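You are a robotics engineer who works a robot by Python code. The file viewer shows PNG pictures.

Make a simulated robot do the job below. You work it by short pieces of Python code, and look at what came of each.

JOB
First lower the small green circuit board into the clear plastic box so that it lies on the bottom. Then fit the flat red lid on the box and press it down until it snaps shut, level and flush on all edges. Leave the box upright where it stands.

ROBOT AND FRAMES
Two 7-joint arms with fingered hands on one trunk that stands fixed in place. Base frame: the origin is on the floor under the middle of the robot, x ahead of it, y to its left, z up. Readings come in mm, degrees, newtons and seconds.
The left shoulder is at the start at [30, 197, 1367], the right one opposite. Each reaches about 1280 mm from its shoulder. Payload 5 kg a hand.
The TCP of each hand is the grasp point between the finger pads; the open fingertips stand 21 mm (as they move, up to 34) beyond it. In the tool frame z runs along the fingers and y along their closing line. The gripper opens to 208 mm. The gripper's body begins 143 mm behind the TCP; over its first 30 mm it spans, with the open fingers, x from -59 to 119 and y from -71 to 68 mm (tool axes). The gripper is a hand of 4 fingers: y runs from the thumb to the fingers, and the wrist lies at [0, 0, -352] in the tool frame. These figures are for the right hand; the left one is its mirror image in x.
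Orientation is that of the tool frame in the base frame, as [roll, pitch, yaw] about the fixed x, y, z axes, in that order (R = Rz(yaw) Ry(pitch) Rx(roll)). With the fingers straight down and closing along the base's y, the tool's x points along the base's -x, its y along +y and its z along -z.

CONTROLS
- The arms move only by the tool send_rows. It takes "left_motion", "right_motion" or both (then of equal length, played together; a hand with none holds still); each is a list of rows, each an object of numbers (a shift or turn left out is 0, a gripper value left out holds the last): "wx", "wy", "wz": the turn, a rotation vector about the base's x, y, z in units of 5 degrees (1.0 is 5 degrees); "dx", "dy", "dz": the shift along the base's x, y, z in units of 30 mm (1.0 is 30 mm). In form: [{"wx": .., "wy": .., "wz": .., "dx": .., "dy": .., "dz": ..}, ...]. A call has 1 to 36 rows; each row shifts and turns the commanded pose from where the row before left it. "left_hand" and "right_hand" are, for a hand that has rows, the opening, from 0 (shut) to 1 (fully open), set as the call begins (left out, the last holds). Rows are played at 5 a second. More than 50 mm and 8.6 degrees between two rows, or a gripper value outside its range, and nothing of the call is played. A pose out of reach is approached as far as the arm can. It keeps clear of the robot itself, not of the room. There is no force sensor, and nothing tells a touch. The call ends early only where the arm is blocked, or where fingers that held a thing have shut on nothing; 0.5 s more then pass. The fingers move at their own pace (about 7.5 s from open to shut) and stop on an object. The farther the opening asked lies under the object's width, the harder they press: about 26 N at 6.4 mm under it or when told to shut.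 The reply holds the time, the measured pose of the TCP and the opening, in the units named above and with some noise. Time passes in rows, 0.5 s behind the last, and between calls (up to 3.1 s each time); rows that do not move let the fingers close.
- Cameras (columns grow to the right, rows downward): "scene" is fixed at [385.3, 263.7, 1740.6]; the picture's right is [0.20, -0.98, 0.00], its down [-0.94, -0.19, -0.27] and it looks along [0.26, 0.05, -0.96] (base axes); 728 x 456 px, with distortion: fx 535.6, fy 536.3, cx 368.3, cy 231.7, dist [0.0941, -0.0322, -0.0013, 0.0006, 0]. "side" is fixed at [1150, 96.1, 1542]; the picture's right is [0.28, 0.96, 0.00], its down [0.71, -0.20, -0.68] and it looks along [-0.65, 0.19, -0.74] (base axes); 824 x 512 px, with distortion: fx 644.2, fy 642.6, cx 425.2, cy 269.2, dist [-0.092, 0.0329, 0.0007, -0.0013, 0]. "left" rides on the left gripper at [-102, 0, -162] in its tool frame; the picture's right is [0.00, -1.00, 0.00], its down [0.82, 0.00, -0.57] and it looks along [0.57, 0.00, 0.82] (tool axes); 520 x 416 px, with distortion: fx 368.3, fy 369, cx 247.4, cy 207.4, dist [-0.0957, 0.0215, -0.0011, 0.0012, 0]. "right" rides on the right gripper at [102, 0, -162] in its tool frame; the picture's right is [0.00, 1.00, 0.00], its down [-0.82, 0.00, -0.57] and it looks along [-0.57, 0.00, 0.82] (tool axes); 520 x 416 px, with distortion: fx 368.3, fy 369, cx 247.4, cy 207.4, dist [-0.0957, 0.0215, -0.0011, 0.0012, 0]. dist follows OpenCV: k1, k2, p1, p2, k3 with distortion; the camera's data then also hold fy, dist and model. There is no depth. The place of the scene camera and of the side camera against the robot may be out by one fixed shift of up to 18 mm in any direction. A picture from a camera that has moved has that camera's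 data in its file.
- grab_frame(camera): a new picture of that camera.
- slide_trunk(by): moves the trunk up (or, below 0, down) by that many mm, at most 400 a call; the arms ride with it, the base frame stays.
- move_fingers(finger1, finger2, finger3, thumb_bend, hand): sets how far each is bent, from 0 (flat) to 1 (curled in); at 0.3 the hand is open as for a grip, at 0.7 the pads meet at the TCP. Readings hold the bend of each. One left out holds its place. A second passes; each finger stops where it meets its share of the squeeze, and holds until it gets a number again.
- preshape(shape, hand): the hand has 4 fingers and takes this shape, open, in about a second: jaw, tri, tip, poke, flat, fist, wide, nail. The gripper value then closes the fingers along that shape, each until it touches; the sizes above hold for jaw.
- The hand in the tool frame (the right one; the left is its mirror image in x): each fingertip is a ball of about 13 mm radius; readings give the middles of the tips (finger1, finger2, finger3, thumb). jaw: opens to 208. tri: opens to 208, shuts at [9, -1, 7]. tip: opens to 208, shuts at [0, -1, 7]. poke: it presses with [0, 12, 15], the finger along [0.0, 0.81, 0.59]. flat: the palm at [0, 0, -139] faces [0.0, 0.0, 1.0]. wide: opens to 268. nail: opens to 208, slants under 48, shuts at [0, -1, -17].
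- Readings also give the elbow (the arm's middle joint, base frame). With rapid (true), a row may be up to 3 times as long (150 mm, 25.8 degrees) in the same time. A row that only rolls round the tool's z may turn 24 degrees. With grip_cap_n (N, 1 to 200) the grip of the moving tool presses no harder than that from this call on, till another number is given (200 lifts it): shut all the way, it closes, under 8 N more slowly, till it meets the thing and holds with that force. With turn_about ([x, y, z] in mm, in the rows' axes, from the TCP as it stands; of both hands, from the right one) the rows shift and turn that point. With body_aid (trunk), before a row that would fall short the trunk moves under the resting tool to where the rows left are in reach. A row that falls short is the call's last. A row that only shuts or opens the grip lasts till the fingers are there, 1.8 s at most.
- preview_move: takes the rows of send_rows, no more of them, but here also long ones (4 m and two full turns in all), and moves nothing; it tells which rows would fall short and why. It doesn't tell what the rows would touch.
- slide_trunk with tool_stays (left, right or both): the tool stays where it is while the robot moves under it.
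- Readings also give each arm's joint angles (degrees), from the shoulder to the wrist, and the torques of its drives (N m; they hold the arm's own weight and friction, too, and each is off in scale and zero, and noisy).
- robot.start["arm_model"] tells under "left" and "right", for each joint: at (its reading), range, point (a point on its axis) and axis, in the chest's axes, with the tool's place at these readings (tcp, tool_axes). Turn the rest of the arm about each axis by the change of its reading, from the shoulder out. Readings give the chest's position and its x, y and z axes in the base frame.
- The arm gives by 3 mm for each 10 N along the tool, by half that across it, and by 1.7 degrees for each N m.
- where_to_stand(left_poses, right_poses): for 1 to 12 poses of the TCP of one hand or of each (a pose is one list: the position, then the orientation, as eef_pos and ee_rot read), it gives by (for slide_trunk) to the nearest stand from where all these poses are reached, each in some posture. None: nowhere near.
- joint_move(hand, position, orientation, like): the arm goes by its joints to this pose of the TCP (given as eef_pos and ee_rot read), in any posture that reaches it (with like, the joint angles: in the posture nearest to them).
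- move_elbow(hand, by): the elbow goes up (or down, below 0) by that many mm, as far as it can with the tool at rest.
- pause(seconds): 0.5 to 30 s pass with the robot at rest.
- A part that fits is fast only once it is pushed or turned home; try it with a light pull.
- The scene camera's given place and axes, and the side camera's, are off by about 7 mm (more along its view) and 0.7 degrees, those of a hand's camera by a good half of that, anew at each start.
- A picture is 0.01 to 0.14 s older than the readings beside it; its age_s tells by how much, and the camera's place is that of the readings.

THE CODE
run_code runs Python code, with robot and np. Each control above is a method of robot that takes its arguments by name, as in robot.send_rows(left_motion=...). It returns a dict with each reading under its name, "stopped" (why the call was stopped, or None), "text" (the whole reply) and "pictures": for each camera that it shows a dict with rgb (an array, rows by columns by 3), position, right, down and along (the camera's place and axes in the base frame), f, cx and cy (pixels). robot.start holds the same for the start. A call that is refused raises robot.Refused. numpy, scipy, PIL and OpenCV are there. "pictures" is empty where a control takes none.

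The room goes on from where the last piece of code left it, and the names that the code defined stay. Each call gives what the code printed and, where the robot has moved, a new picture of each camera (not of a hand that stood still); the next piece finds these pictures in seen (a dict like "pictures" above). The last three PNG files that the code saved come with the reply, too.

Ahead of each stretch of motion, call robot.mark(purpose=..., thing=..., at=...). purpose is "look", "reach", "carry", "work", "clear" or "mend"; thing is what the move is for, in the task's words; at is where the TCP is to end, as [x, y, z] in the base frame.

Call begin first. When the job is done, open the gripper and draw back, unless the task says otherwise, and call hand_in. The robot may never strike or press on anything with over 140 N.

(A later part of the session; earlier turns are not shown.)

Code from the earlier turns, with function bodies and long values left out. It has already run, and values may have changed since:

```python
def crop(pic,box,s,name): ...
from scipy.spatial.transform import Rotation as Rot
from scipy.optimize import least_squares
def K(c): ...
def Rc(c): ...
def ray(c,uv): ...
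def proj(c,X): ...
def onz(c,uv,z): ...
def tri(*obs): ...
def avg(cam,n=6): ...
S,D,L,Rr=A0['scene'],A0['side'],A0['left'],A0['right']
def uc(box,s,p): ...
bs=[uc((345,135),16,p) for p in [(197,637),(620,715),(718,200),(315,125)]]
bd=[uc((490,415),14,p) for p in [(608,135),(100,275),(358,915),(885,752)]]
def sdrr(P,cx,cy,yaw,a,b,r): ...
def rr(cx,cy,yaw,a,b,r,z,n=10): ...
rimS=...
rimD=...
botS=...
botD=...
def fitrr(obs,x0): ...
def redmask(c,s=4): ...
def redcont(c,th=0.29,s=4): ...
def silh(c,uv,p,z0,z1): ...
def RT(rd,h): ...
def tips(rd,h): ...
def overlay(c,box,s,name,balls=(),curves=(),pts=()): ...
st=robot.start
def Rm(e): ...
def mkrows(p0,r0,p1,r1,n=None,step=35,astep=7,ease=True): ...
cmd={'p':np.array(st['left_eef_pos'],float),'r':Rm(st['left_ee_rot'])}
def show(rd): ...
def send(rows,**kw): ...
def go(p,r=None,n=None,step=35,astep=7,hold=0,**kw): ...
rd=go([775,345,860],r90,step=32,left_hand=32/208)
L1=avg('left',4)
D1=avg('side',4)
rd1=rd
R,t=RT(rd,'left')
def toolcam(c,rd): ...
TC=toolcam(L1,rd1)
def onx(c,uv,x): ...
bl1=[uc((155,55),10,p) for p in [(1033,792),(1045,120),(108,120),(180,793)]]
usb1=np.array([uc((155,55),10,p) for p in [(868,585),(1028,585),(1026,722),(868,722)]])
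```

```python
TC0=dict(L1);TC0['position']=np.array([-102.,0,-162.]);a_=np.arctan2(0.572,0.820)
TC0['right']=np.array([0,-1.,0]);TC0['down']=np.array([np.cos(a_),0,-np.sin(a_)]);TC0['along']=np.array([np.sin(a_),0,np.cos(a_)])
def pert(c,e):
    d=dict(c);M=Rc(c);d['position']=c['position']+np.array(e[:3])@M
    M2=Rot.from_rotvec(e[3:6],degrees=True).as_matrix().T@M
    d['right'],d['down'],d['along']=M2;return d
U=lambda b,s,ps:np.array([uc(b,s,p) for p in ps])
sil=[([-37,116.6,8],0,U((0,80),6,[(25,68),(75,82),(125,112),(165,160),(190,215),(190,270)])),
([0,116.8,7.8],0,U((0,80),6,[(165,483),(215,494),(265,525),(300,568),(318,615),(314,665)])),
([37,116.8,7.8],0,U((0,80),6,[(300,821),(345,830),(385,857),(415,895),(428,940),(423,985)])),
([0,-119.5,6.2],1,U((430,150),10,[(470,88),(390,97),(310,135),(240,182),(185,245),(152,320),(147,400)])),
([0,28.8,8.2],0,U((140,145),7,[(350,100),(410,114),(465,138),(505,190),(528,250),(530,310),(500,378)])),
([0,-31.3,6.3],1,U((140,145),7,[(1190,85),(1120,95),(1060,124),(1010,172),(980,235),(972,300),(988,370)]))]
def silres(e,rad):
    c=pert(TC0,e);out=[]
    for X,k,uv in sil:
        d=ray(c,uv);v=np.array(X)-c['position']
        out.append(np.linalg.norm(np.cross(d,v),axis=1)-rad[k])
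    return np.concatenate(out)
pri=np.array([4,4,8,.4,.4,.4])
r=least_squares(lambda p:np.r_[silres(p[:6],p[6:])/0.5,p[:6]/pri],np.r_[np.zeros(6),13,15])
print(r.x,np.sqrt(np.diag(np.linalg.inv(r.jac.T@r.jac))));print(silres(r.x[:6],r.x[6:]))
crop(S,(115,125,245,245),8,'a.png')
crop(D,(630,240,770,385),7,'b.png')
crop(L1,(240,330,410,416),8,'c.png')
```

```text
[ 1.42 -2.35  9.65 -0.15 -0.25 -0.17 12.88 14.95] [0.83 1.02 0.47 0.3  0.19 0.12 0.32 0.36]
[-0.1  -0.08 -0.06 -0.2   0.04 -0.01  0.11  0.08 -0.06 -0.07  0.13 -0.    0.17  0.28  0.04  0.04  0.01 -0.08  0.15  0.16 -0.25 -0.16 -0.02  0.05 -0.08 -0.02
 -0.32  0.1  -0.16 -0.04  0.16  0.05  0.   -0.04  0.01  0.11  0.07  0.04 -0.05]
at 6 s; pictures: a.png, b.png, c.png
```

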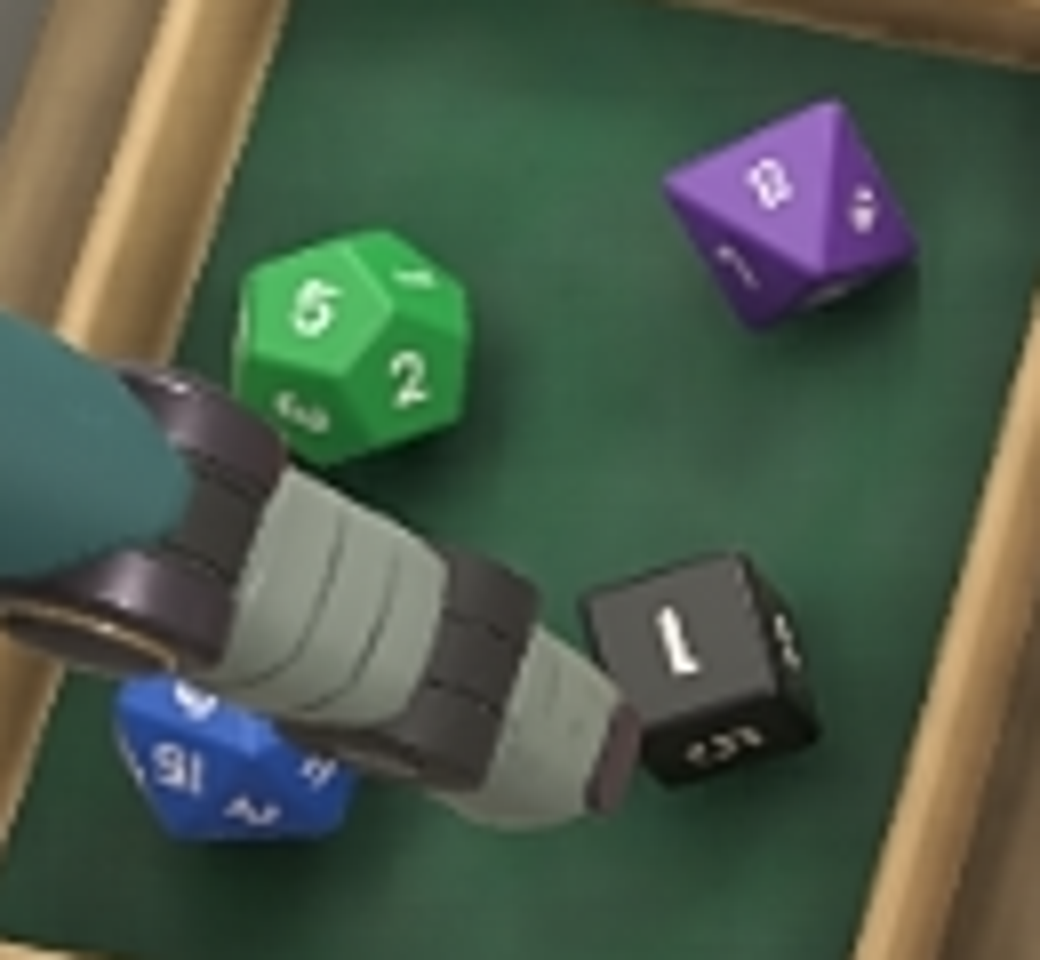

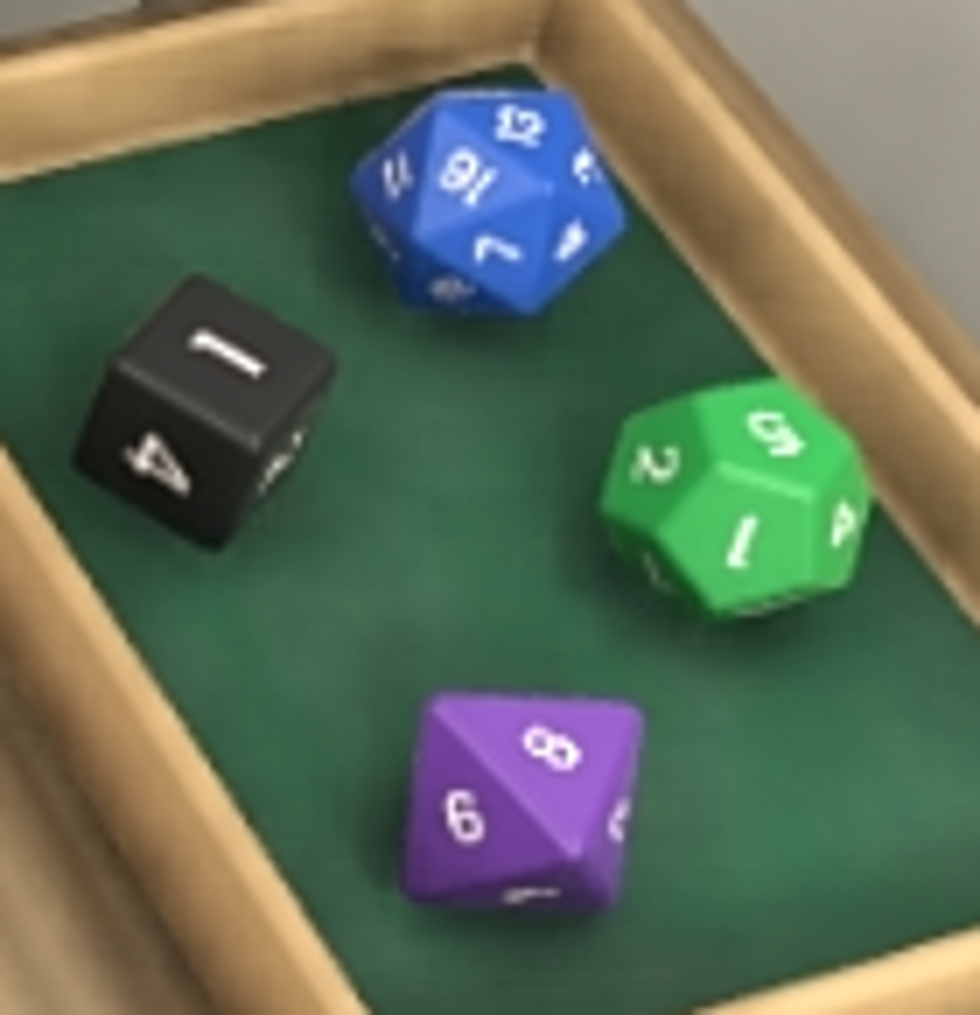

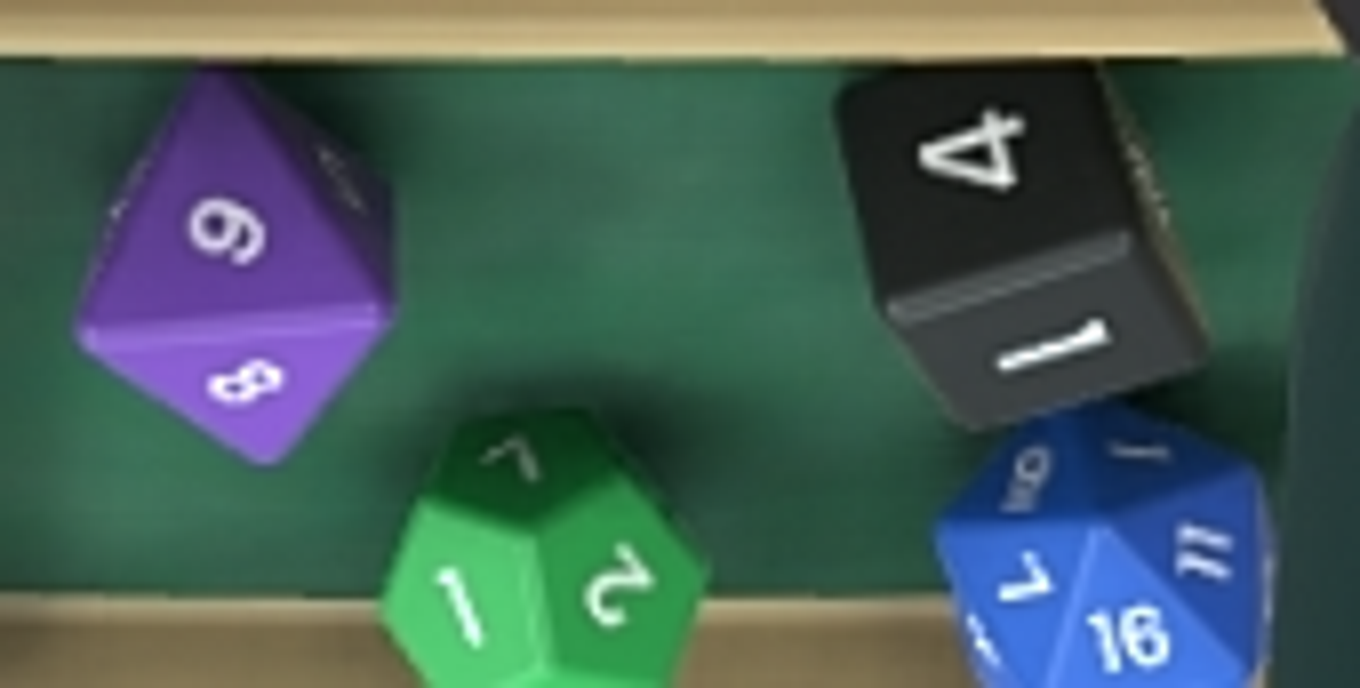

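```python
VIEWS={'S':S,'D':D,'L0':L,'L1':L1}
OBS={}
def add(n,**kw):
    OBS.setdefault(n,{}).update({k:np.array(v,float) for k,v in kw.items()})
s_=lambda p:uc((115,125),8,p); d_=lambda p:uc((630,240),7,p); l_=lambda p:uc((240,330),8,p)
add('p8',S=s_((768,183)),D=d_((551,748)),L1=l_((245,382)))
add('p6',S=s_((862,210)),D=d_((464,817)),L1=l_((227,231)))
add('k1',S=s_((675,641)),D=d_((228,354)),L1=l_((1055,348)))
add('k4',S=s_((787,641)),D=d_((158,465)),L1=l_((975,152)))
add('g2',S=s_((408,380)),D=d_((656,465)),L1=l_((620,587)))
add('g1',S=s_((415,276)),D=d_((742,542)),L1=l_((461,607)))
add('g5',S=s_((314,307)),D=d_((776,433)))
add('b11',S=s_((317,772)),D=d_((397,177)),L1=l_((1204,552)),L0=uc((0,0),3,(635,18)))
add('b16',D=d_((468,177)),L1=l_((1128,642)))
add('b15',S=s_((177,767)),L0=uc((0,0),3,(563,52)))
add('tl',S=uc((0,0),2,(145,528)),L0=uc((0,0),3,(342,259)))
add('tr',S=(475,343),D=(303.5,318))
for i in range(4): add('B%d'%i,S=bs[i],D=bd[i],L1=bl1[i])
add('usb',S=uc((345,135),16,(335,577)),D=uc((490,415),14,(493,188)),L1=usb1.mean(0))
add('cap',S=uc((345,135),16,(587,511)),D=uc((490,415),14,(271,421)),L1=uc((155,55),10,(735,259)))
add('jack',S=uc((345,135),16,(550,608)),D=uc((490,415),14,(230,265)),L1=uc((155,55),10,(940,305)))
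add('chip',S=uc((345,135),16,(545,337)),D=uc((490,415),14,(450,610)),L1=uc((155,55),10,(448,386)))
tl,tr_=tips(st,'left'),tips(st,'right')
FS=[('D',tl[0],13,U((590,0),6,[(1130,600),(1140,632),(1180,650),(1225,638)])),
('D',tl[1],13,U((590,0),6,[(1030,515),(1045,550),(1085,562)])),
('D',tl[2],13,U((590,0),6,[(935,430),(945,465),(985,483)])),
('D',tl[3],15,U((590,0),6,[(165,702),(200,706),(235,692),(258,665)])),
('S',tl[3],15,U((40,120),6,[(790,635),(835,651),(880,643)])),
('S',tr_[0],13,U((540,20),6,[(135,935),(160,955),(190,960)])),
('S',tr_[1],13,U((540,20),6,[(155,793),(185,807)])),
('S',tr_[2],13,U((540,20),6,[(172,650),(205,665)])),
('D',tr_[2],13,U((0,130),4,[(1022,948),(1050,963),(1085,962),(1112,942)])),
('D',tr_[3],15,U((0,130),4,[(90,1000),(80,1035),(50,1060),(15,1066)]))]
def bundle(verbose=True):
    names=list(OBS);hv=[v for v in VIEWS if v[0]=='L']
    X0=np.array([tri(*[(VIEWS[v],uv) for v,uv in OBS[n].items()])[0] for n in names])
    nh=len(hv)
    def cams(p):
        C={'S':pert(S,p[6:12]),'D':pert(D,p[12:18])}
        for i,v in enumerate(hv): C[v]=pert(VIEWS[v],p[:6]+p[18+6*i:24+6*i])
        return C
    def f(p):
        C=cams(p);X=p[18+6*nh:].reshape(-1,3);out=[]
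        for v in C:
            idx=[i for i,n in enumerate(names) if v in OBS[n]]
            if idx: out.append(((proj(C[v],X[idx])-np.array([OBS[names[i]][v] for i in idx]))/0.35).ravel())
        out.append(silres(p[:6],[12.9,15])/0.7)
        for v,Xt,rad,uv in FS:
            out.append((np.linalg.norm(np.cross(ray(C[v],uv),Xt-C[v]['position']),axis=1)-rad)/1.5)
        out+= [p[:6]/pri,p[6:12]/[10,10,18,.6,.6,.6],p[12:18]/[10,10,18,.6,.6,.6],p[18:18+6*nh]/np.tile([.5,.5,.5,.1,.1,.1],nh)]
        return np.concatenate(out)
    r=least_squares(f,np.r_[np.zeros(18+6*nh),X0.ravel()],loss='soft_l1',f_scale=2)
    sd=np.sqrt(np.diag(np.linalg.inv(r.jac.T@r.jac)))
    X=r.x[18+6*nh:].reshape(-1,3);sx=sd[18+6*nh:].reshape(-1,3)
    print('rms',np.std(r.fun));print(r.x[:18+6*nh].reshape(-1,6))
    if verbose:
        for n,x,s in zip(names,X,sx):print(n,x,s)
    return r.x,cams(r.x),dict(zip(names,X))
BP,CC,LM=bundle()
print('rim',fitrr([(CC['S'],rimS),(CC['D'],rimD)],[650,210,0,75,45,20,800]))
print('bot',fitrr([(CC['S'],botS),(CC['D'],botD)],[650,210,0,70,40,20,745]))
```

```text
rms 0.48861656691604144
[[ 2.13 -1.08 10.18  0.22 -0.48 -0.01]
 [-3.89  7.58  8.91  0.2   0.    0.15]
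 [ 4.48  3.11  7.01  0.09  0.06  0.27]
 [-0.   -0.14  0.15  0.04  0.04  0.02]
 [ 0.1   0.03  0.15 -0.01 -0.07  0.16]]
p8 [746.02 644.76 784.45] [0.71 1.15 1.24]
p6 [748.92 626.43 771.42] [0.72 1.14 1.27]
k1 [630.59 634.46 785.58] [0.75 1.12 1.33]
k4 [640.97 616.85 764.87] [0.77 1.13 1.4 ]
g2 [682.63 715.1  779.15] [0.77 1.31 1.38]
g1 [707.82 720.4  779.9 ] [0.77 1.32 1.37]
g5 [691.53 734.67 793.3 ] [0.83 1.35 1.52]
b11 [588.37 706.99 778.45] [0.77 1.16 1.42]
b16 [602.52 713.34 790.19] [1.05 1.72 1.64]
b15 [578.72 732.29 791.79] [0.79 1.25 2.35]
tl [487.62 849.07 736.29] [1.08 2.18 3.08]
tr [486.56  91.57 735.31] [1.06 0.79 2.19]
B0 [765.38 366.38 737.59] [0.67 0.77 1.59]
B1 [765.48 312.9  737.86] [0.67 0.65 1.69]
B2 [835.02 312.82 738.27] [0.75 0.66 1.49]
B3 [834.76 365.75 739.81] [0.74 0.76 1.44]
usb [772.39 350.4  748.05] [0.65 0.73 1.55]
cap [788.18 321.38 744.85] [0.67 0.66 1.59]
jack [773.11 323.39 748.63] [0.65 0.68 1.61]
chip [810.35 331.41 742.71] [0.7  0.69 1.53]
rim (array([639.61, 219.58,   0.19,  78.83,  42.67,  23.61, 796.4 ]), np.float64(0.41571413785142275))
bot (array([639.78, 219.72,  -0.16,  69.39,  32.57,  19.17, 742.2 ]), np.float64(0.732921049195793))
at 6 s; pictures: none, as the robot has not moved
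```

```python
def fixD(c): return pert(c,BP[12:18])
def fixS(c): return pert(c,BP[6:12])
def fixL(c): return pert(c,BP[:6])
t1=tips(rd1,'left')
overlay(fixD(D1),(495,340,655,512),6,'a.png',balls=[(x,13) for x in t1])
crop(D,(600,80,645,125),20,'b.png')
TCc=pert(TC0,BP[:6])
for n,uv,x in [('f dist',(124,187),-14.5),('f mid',(28,264),-16),('t dist',(355,191),-17),('t mid',(483,262),-20)]: print(n,onx(TCc,uv,x))
c=CC['L1']
print('usb',onz(c,usb1,748))
print('hdr',onz(c,U((155,55),10,[(202,785),(733,785),(202,813),(733,813)]),746.8),onz(c,U((155,55),10,[(218,747),(735,750)]),738.3))
```

```text
f dist [-14.5   52.91 -18.17]
f mid [-16.    70.83 -68.52]
t dist [-17.   -45.02 -25.5 ]
t mid [-20.   -74.49 -71.54]
usb [[778.47 345.07 748.  ]
 [766.32 344.98 748.  ]
 [766.27 356.02 748.  ]
 [778.52 356.12 748.  ]]
hdr [[831.32 362.07 746.8 ]
 [789.21 361.93 746.8 ]
 [831.56 364.45 746.8 ]
 [789.26 364.3  746.8 ]] [[831.56 362.39 738.3 ]
 [789.54 362.52 738.3 ]]
at 6 s; pictures: a.png, b.png
```

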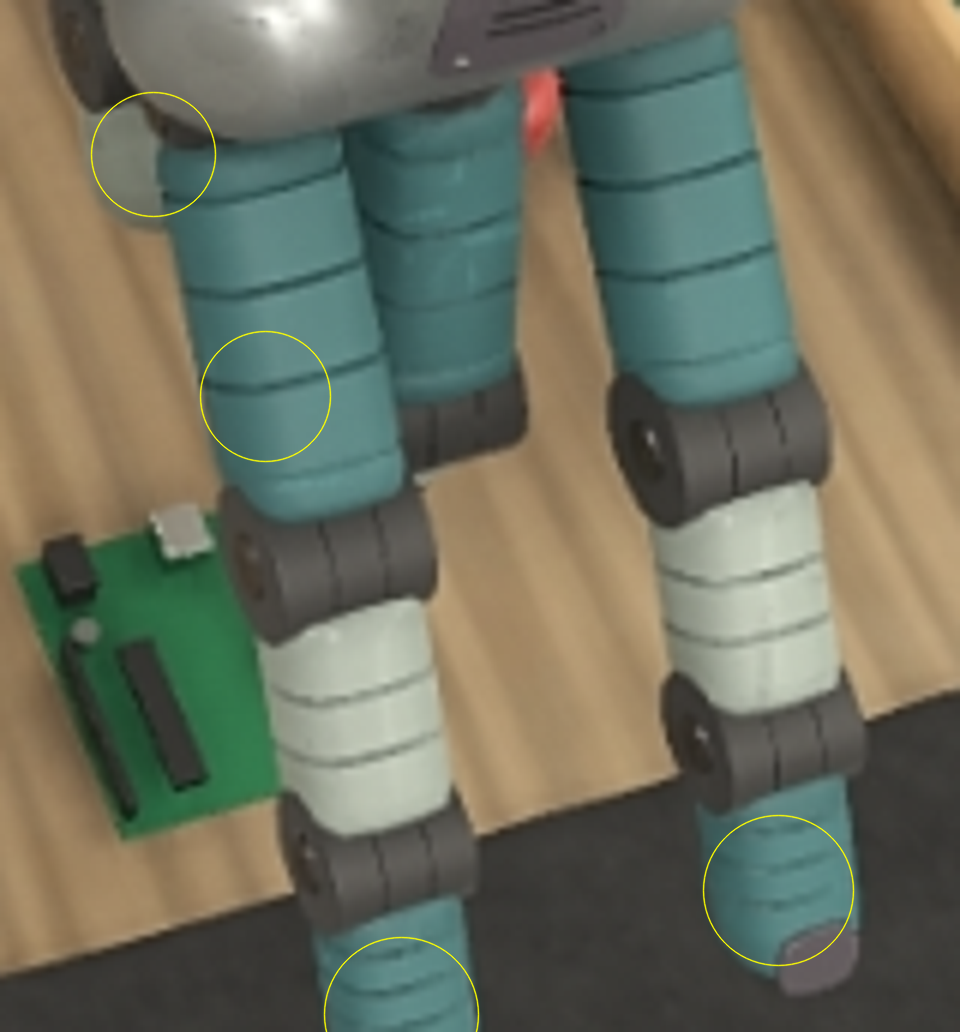

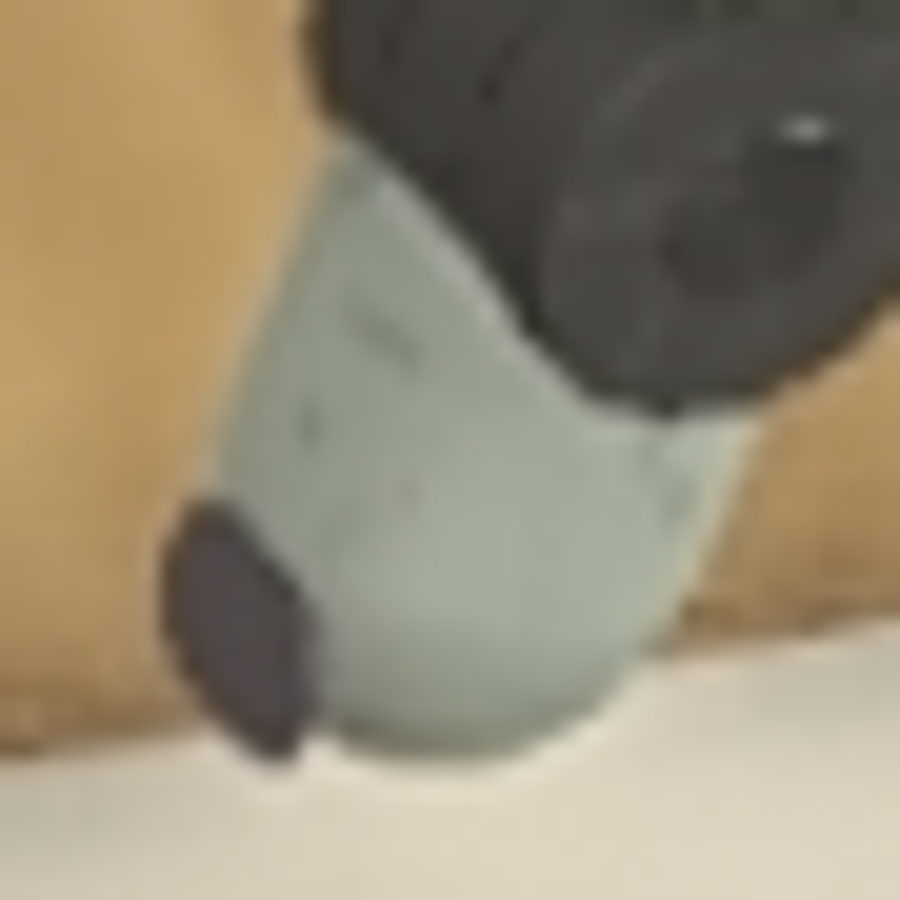

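```python
cmd['p']=np.array([772.7,343.5,864.0])
rd=go([772.8,349.2,768],step=22,left_hand=25/208)
rd2=rd;L2=avg('left',3)
t2=tips(rd,'left')
Bq=np.array([LM['B%d'%i] for i in range(4)])
overlay(fixL(L2),(100,70,330,240),6,'a.png',balls=[(t2[1],13),(t2[3],15)],curves=[Bq,onz(CC['L1'],usb1,748)])
crop(L2,(100,70,330,240),6,'b.png')
```

```text
cmd [772.8 349.2 768. ]
stopped None
time_s 7.3
left_eef_pos [773.3, 348.1, 766.2]
left_ee_rot [-179.9, 0.2, 90.3]
left_width 26.1
left_bend [0.0, 0.65, 0.0, 0.65]
left_fingertips [[-36.5, 163.7, -19.5], [0.2, 24.5, 8.3], [36.7, 163.5, -20.2], [-0.3, -27.7, 5.2]]
left_joint angles [16.8, 67.9, -0.3, 72.9, -31.9, 37.2, 8.7]
left_joint torques [-19.46, -54.38, 5.2, -17.1, -0.55, -0.68, -0.03]
chest position [6.1, 1.5, 1365.2]
at 7 s; pictures: scene, left, side, a.png, b.png
```

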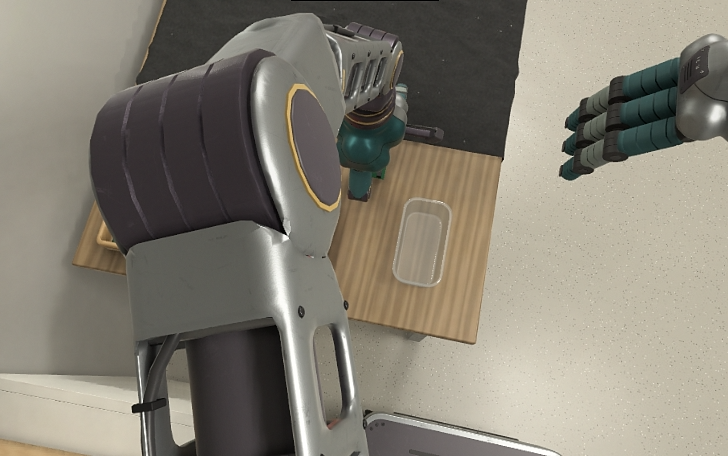

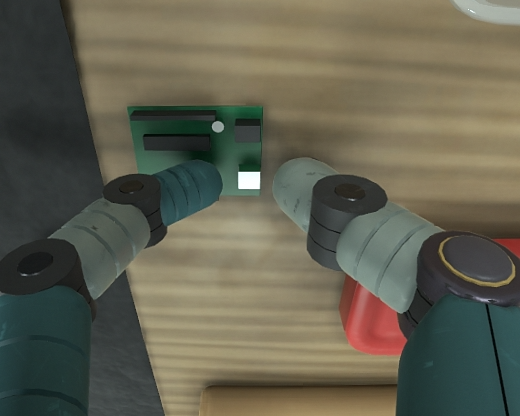

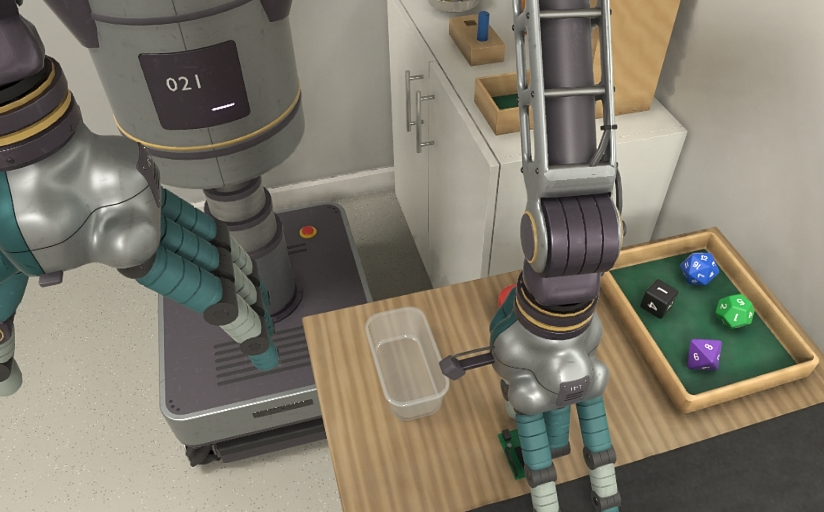

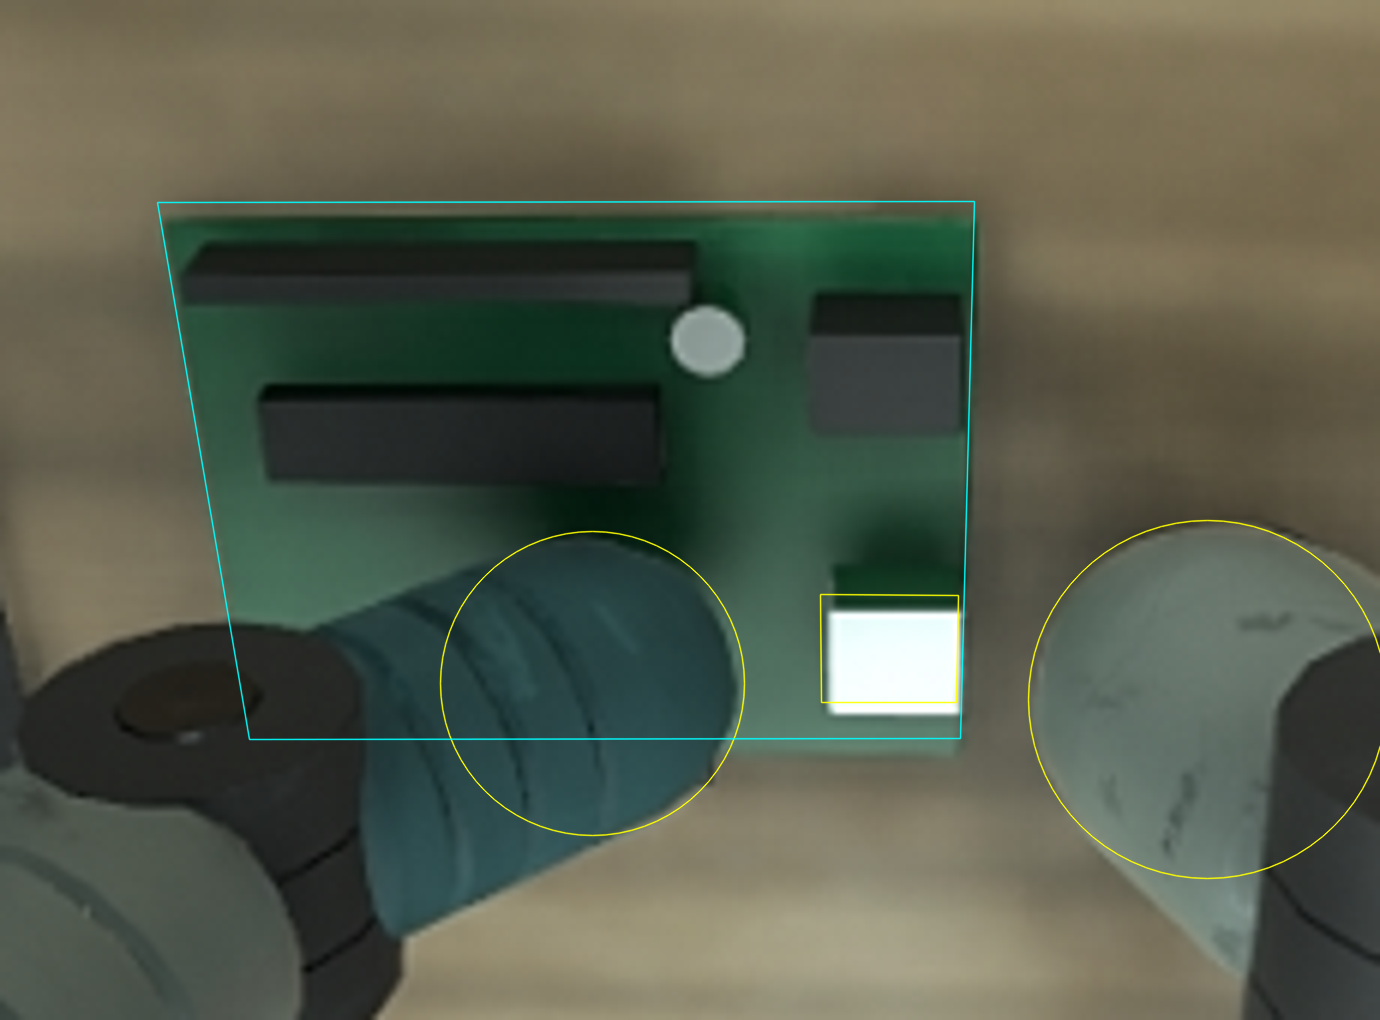

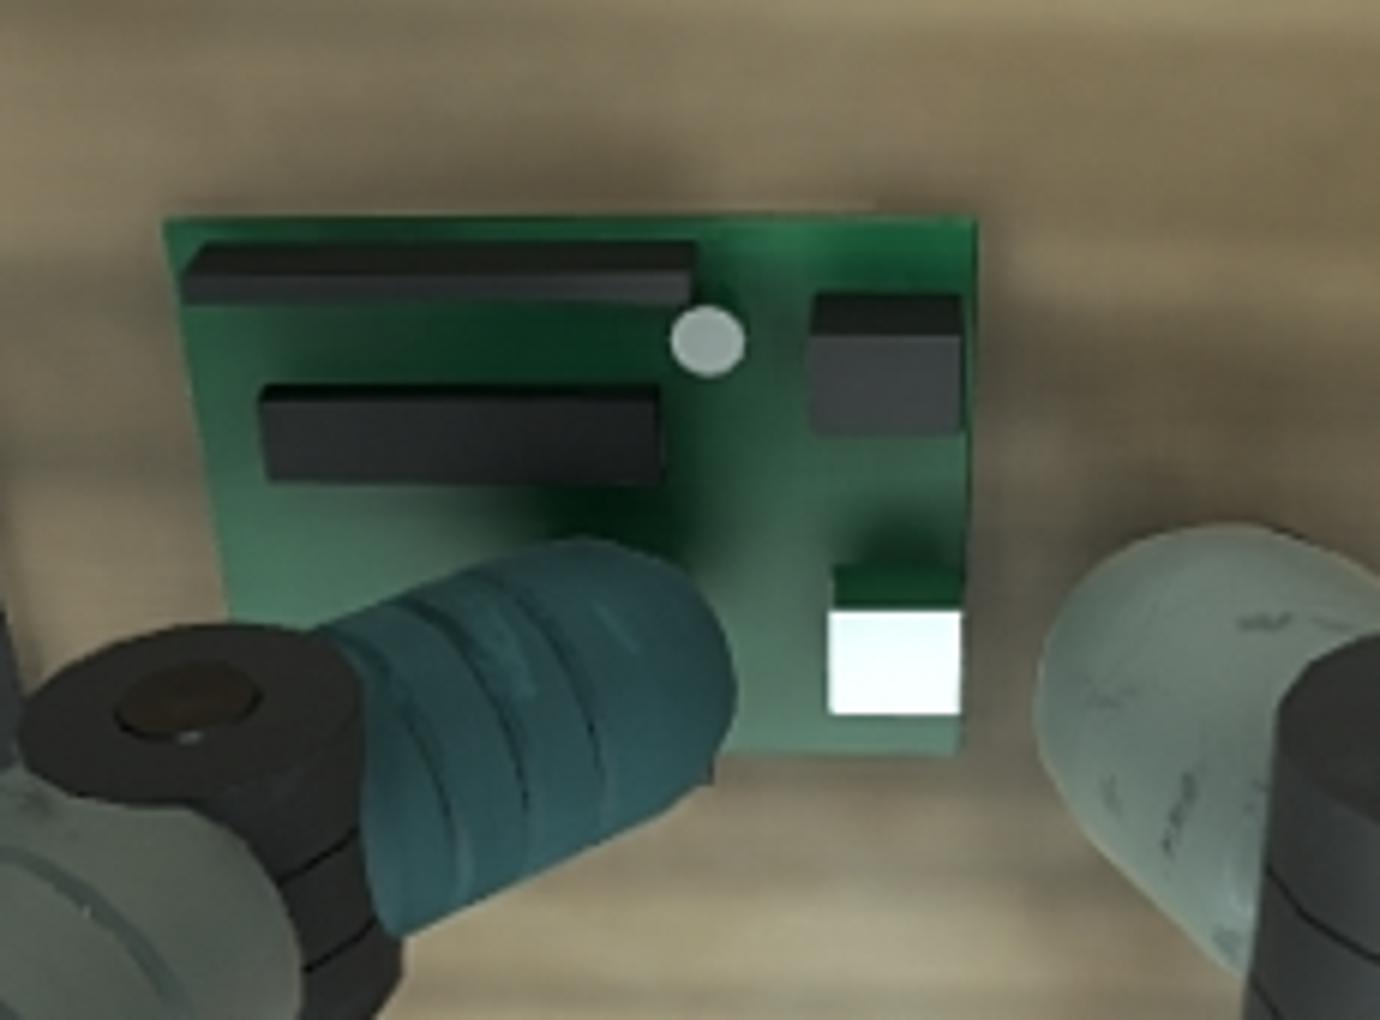

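```python
VIEWS['L2']=L2
q=lambda p:uc((100,70),6,p)
add('B0',L2=q((960,754)));add('B1',L2=q((979,217)));add('B2',L2=q((162,219)))
add('usb',L2=q((895,662)));add('cap',L2=q((708,341)));add('jack',L2=q((885,385)));add('chip',L2=q((462,442)))
BP,CC,LM=bundle()
print(L2['position'],CC['L2']['position'])
c2=toolcam(CC['L2'],rd2)
# socket in the tool frame, through the calibrated camera
def totool(cw,X):
    Y=(np.array(X)-cw['position'])@Rc(cw).T; c=pert(TC0,BP[:6]); return Y@Rc(c)+c['position']
print(totool(CC['L2'],[LM['usb'],LM['B0'],LM['B1'],LM['B2'],LM['B3']]))
```

```text
rms 0.4961002624980543
[[ 2.06 -1.16 10.15  0.21 -0.47 -0.02]
 [-3.53  7.61  9.38  0.22 -0.03  0.15]
 [ 4.78  3.09  7.45  0.11  0.05  0.25]
 [-0.   -0.13  0.15  0.04  0.04  0.02]
 [ 0.17  0.26  0.3  -0.04 -0.06  0.16]
 [-0.18 -0.55 -0.17  0.08 -0.02 -0.  ]]
p8 [745.89 644.74 785.05] [0.62 1.06 1.12]
p6 [748.79 626.43 772.03] [0.61 1.05 1.14]
k1 [630.57 634.42 786.2 ] [0.68 1.04 1.19]
k4 [640.95 616.83 765.51] [0.68 1.05 1.25]
g2 [682.54 714.99 779.83] [0.7  1.2  1.25]
g1 [707.71 720.3  780.57] [0.69 1.21 1.24]
g5 [691.43 734.57 793.91] [0.77 1.25 1.42]
b11 [588.37 706.9  779.13] [0.71 1.07 1.27]
b16 [602.54 713.17 790.9 ] [1.01 1.65 1.52]
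b15 [578.71 732.18 792.35] [0.74 1.17 2.3 ]
tl [487.68 848.8  736.97] [1.02 2.03 2.99]
tr [486.77  92.02 735.88] [0.97 0.74 1.98]
B0 [765.52 366.56 738.56] [0.49 0.71 1.29]
B1 [765.36 313.21 738.33] [0.47 0.59 1.49]
B2 [834.83 313.17 738.81] [0.58 0.55 1.19]
B3 [834.57 366.03 740.32] [0.57 0.7  1.27]
usb [772.16 350.7  748.39] [0.47 0.67 1.26]
cap [788.02 321.68 745.21] [0.48 0.6  1.35]
jack [773.08 323.69 749.38] [0.46 0.62 1.38]
chip [810.11 331.78 743.24] [0.52 0.61 1.26]
[774.1 246.7 929.2] [772.17 250.95 920.02]
[[  3.37  -1.04  18.16]
 [ 19.34  -7.53  27.92]
 [-34.01  -8.22  28.39]
 [-34.74  61.24  27.9 ]
 [ 18.1   61.51  26.15]]
at 7 s; pictures: none, as the robot has not moved
```

```python
rd=go(cmd['p']+[-0.3,1.7,-6.0],n=2)
rd=send([{'dx':0}]*3,left_hand=0,grip_cap_n=12)
rd3=rd;L3=avg('left',3)
t3=tips(rd,'left')
overlay(fixL(L3),(100,70,330,240),6,'a.png',balls=[(t3[1],13),(t3[3],15)],curves=[np.array([LM['B%d'%i] for i in range(4)])],pts=[LM['usb']])
```

```text
cmd [772.5 350.9 762. ]
stopped None
time_s 8.1
left_eef_pos [774.7, 349.2, 764.0]
left_ee_rot [179.7, 0.2, 90.3]
left_width 26.9
left_bend [0.0, 0.66, 0.0, 0.65]
left_fingertips [[-36.5, 163.7, -19.5], [-0.3, 23.5, 6.4], [36.7, 163.5, -20.2], [-0.3, -27.7, 5.2]]
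left_joint angles [16.9, 68.2, -0.5, 72.9, -32.0, 36.6, 8.7]
left_joint torques [-17.67, -50.64, 4.25, -15.36, -0.54, -0.42, 0.07]
chest position [5.6, 1.1, 1365.3]
cmd [772.5 350.9 762. ]
stopped None
time_s 10.1
left_eef_pos [773.1, 350.8, 763.6]
left_ee_rot [180.0, 0.1, 90.4]
left_width 7.4
left_bend [0.09, 0.71, 0.09, 0.67]
left_fingertips [[-36.9, 150.0, -9.5], [-0.2, 9.9, 7.0], [36.8, 150.1, -9.3], [-0.1, -23.6, 5.2]]
left_joint angles [17.0, 68.3, -0.4, 72.6, -31.9, 37.1, 8.6]
left_joint torques [-19.4, -50.52, 4.93, -16.13, -0.35, -0.86, 0.07]
chest position [5.5, 1.2, 1365.2]
at 10 s; pictures: scene, left, side, a.png
```

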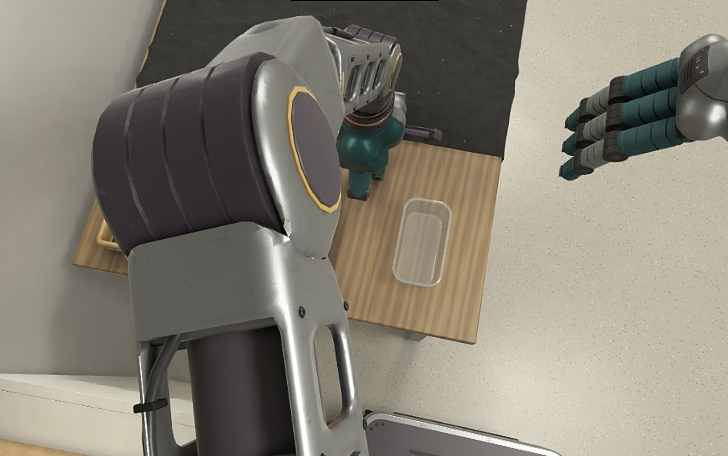

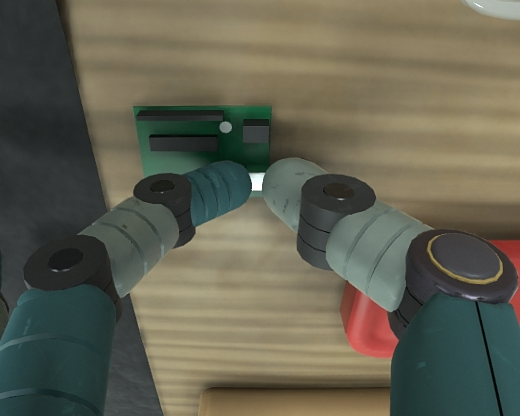

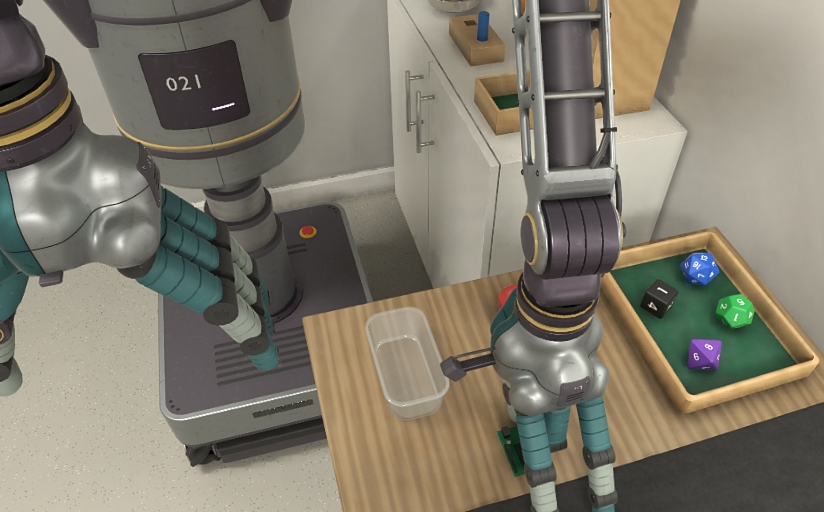

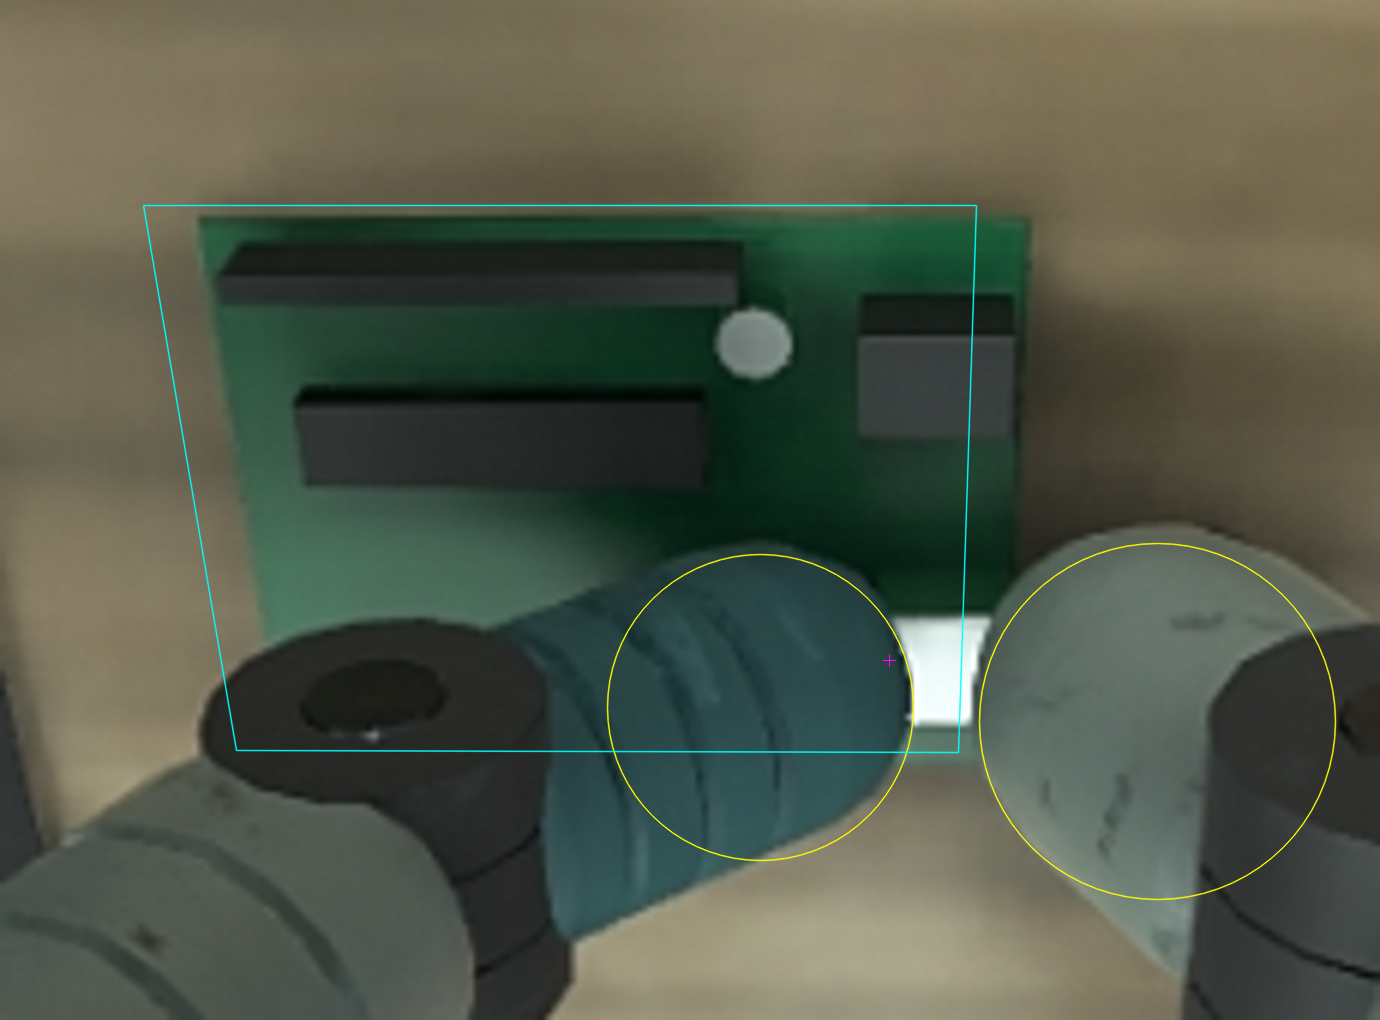

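```python
robot.mark(purpose='carry',thing='small green circuit board',at=[640,231,767])
rd=send([{'dz':3/30},{'dz':5/30},{'dz':6/30},{'dz':4/30}])
rd4=rd;L4=avg('left',3)
crop(L4,(100,70,330,240),6,'a.png')
crop(avg('side',2),(470,380,600,500),8,'b.png')
```

```text
cmd [772.5 350.9 780. ]
stopped stopped in row 4 (left hand): the held thing left the tool; the commanded pose is now the measured one
time_s 11.5
left_eef_pos [772.8, 350.0, 779.1]
left_ee_rot [179.9, 0.2, 90.4]
left_width 0.0
left_bend [0.0, 0.71, 0.0, 0.7]
left_fingertips [[-36.9, 164.1, -18.4], [0.0, 10.1, 8.0], [37.3, 163.6, -18.7], [-0.7, -16.2, 6.5]]
left_joint angles [16.6, 66.6, -0.4, 74.1, -31.7, 37.2, 8.7]
left_joint torques [-18.85, -53.53, 5.3, -17.43, -0.24, -0.6, 0.01]
chest position [6.0, 1.4, 1365.2]
at 11 s; pictures: scene, left, side, a.png, b.png
```

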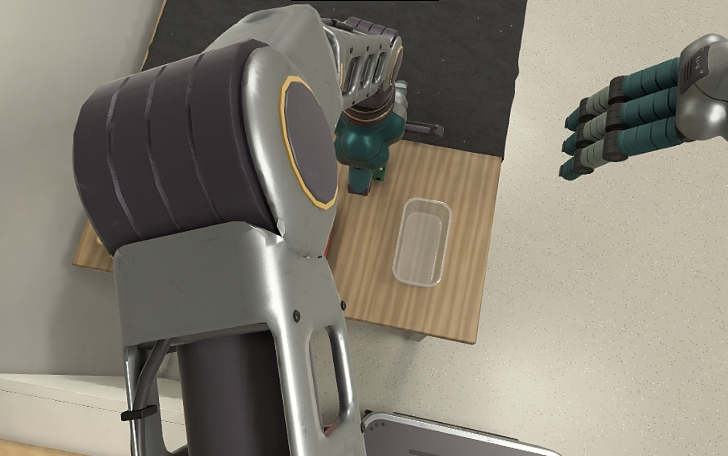

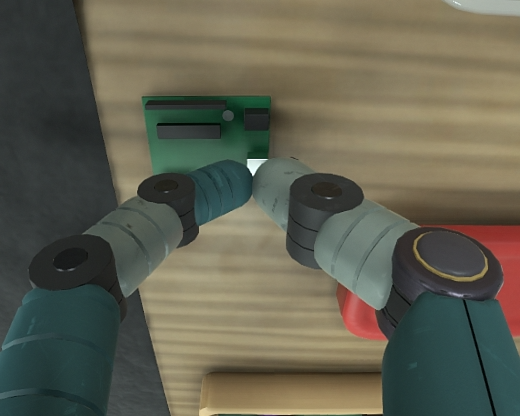

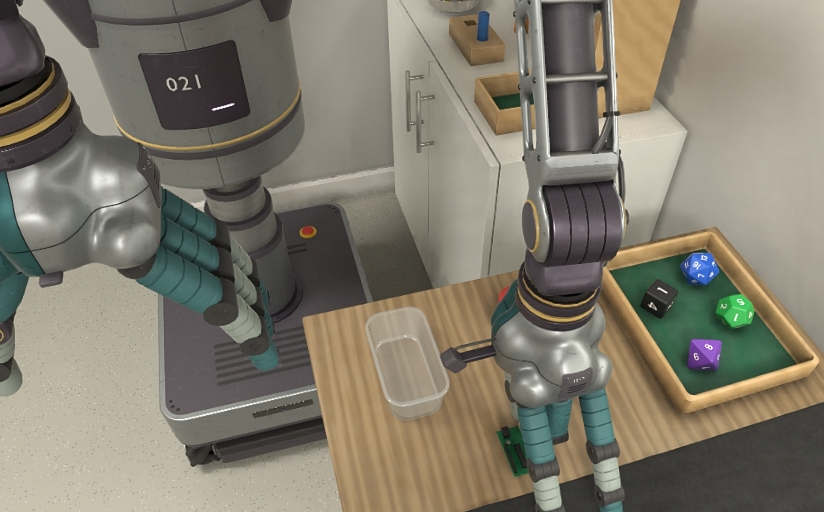

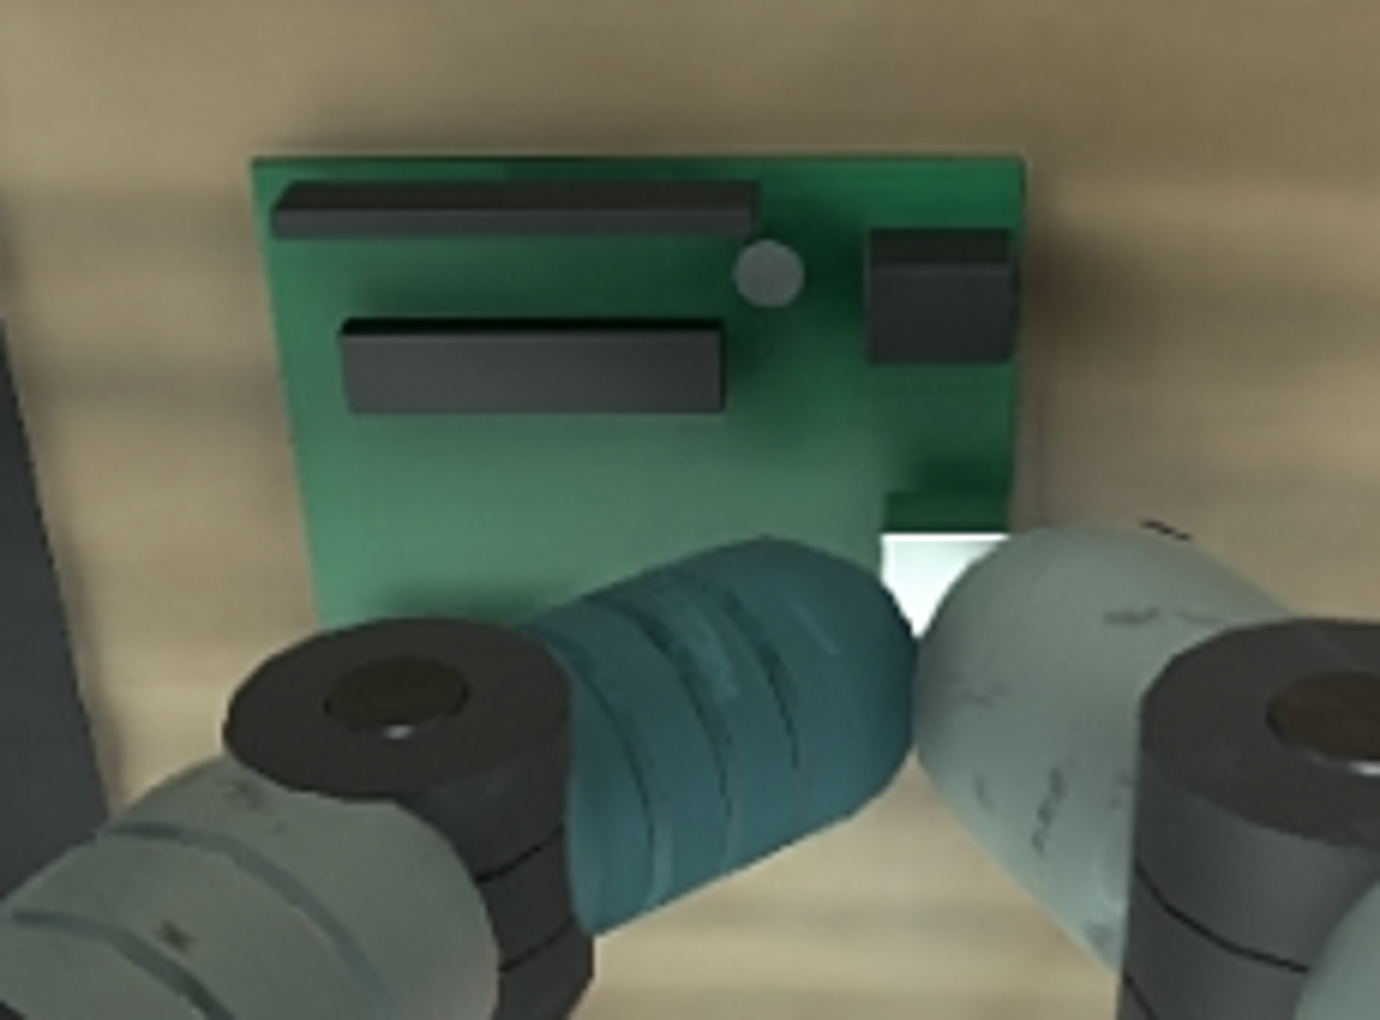

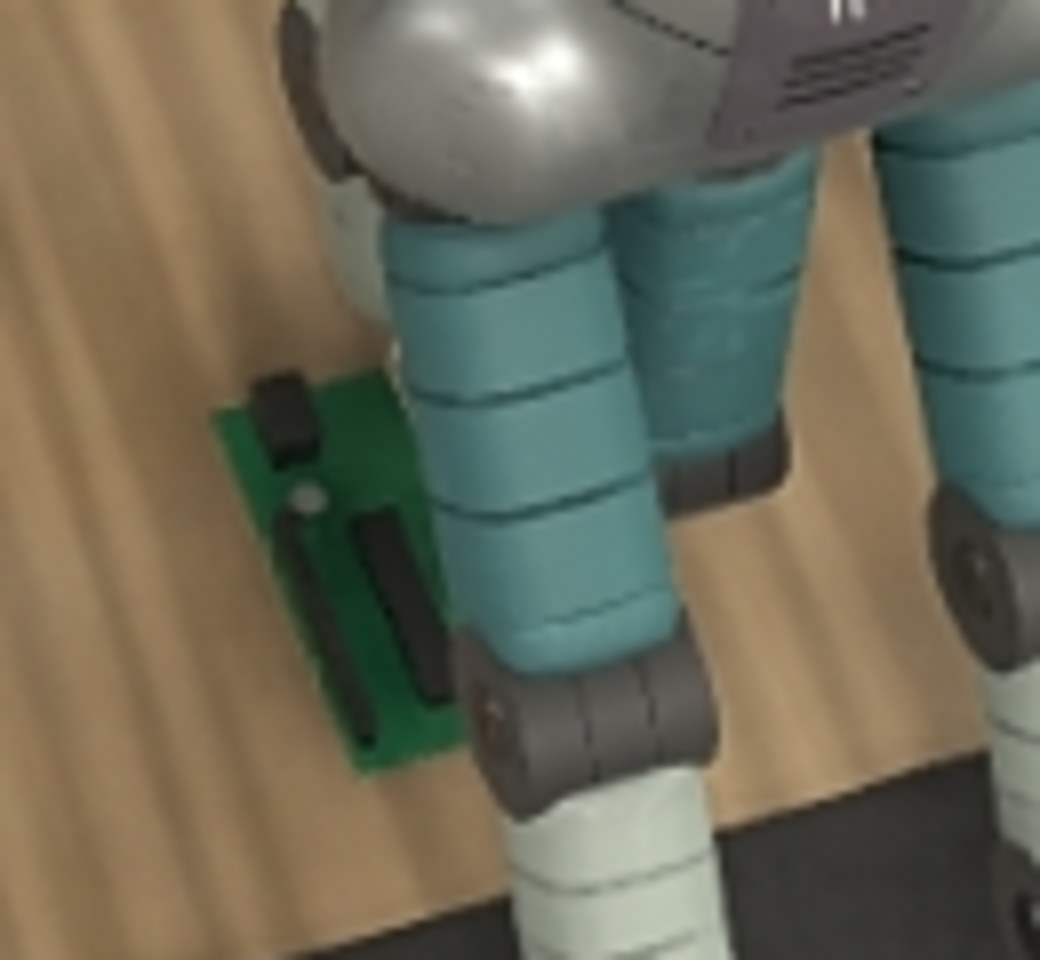

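```python
cmd['p']=np.array(rd4['left_eef_pos'],float)
TCc=pert(TC0,BP[:6])
crop(L4,(0,140,520,330),3,'a.png')
crop(S,(165,195,205,235),24,'b.png')
crop(D1,(605,475,645,512),24,'c.png')
q=lambda p:uc((100,70),6,p)
c4=fixL(L4)
print('chip top',onz(c4,np.array([q(p) for p in [(338,336),(722,336),(725,413),(350,413)]]),743.2))
print('chip base',onz(c4,np.array([q(p) for p in [(348,318),(724,318)]]),738.7))
print('cap',onz(c4,q((769,274)),745.2),'jack',onz(c4,np.array([q(p) for p in [(866,265),(1010,265),(1008,363),(868,363)]]),749.4))
print('board',onz(c4,np.array([q(p) for p in [(250,158),(1027,155)]]),738.7))
```

```text
chip top [[824.49 328.59 743.2 ]
 [789.08 328.49 743.2 ]
 [789.05 336.07 743.2 ]
 [824.32 336.23 743.2 ]]
chip base [[824.54 328.62 738.7 ]
 [789.22 328.52 738.7 ]]
cap [784.53 321.82 745.2 ] jack [[775.83 319.38 749.4 ]
 [763.36 319.25 749.4 ]
 [763.21 328.3  749.4 ]
 [775.64 328.43 749.4 ]]
board [[831.66 313.36 738.7 ]
 [761.68 312.92 738.7 ]]
at 11 s; pictures: a.png, b.png, c.png
```

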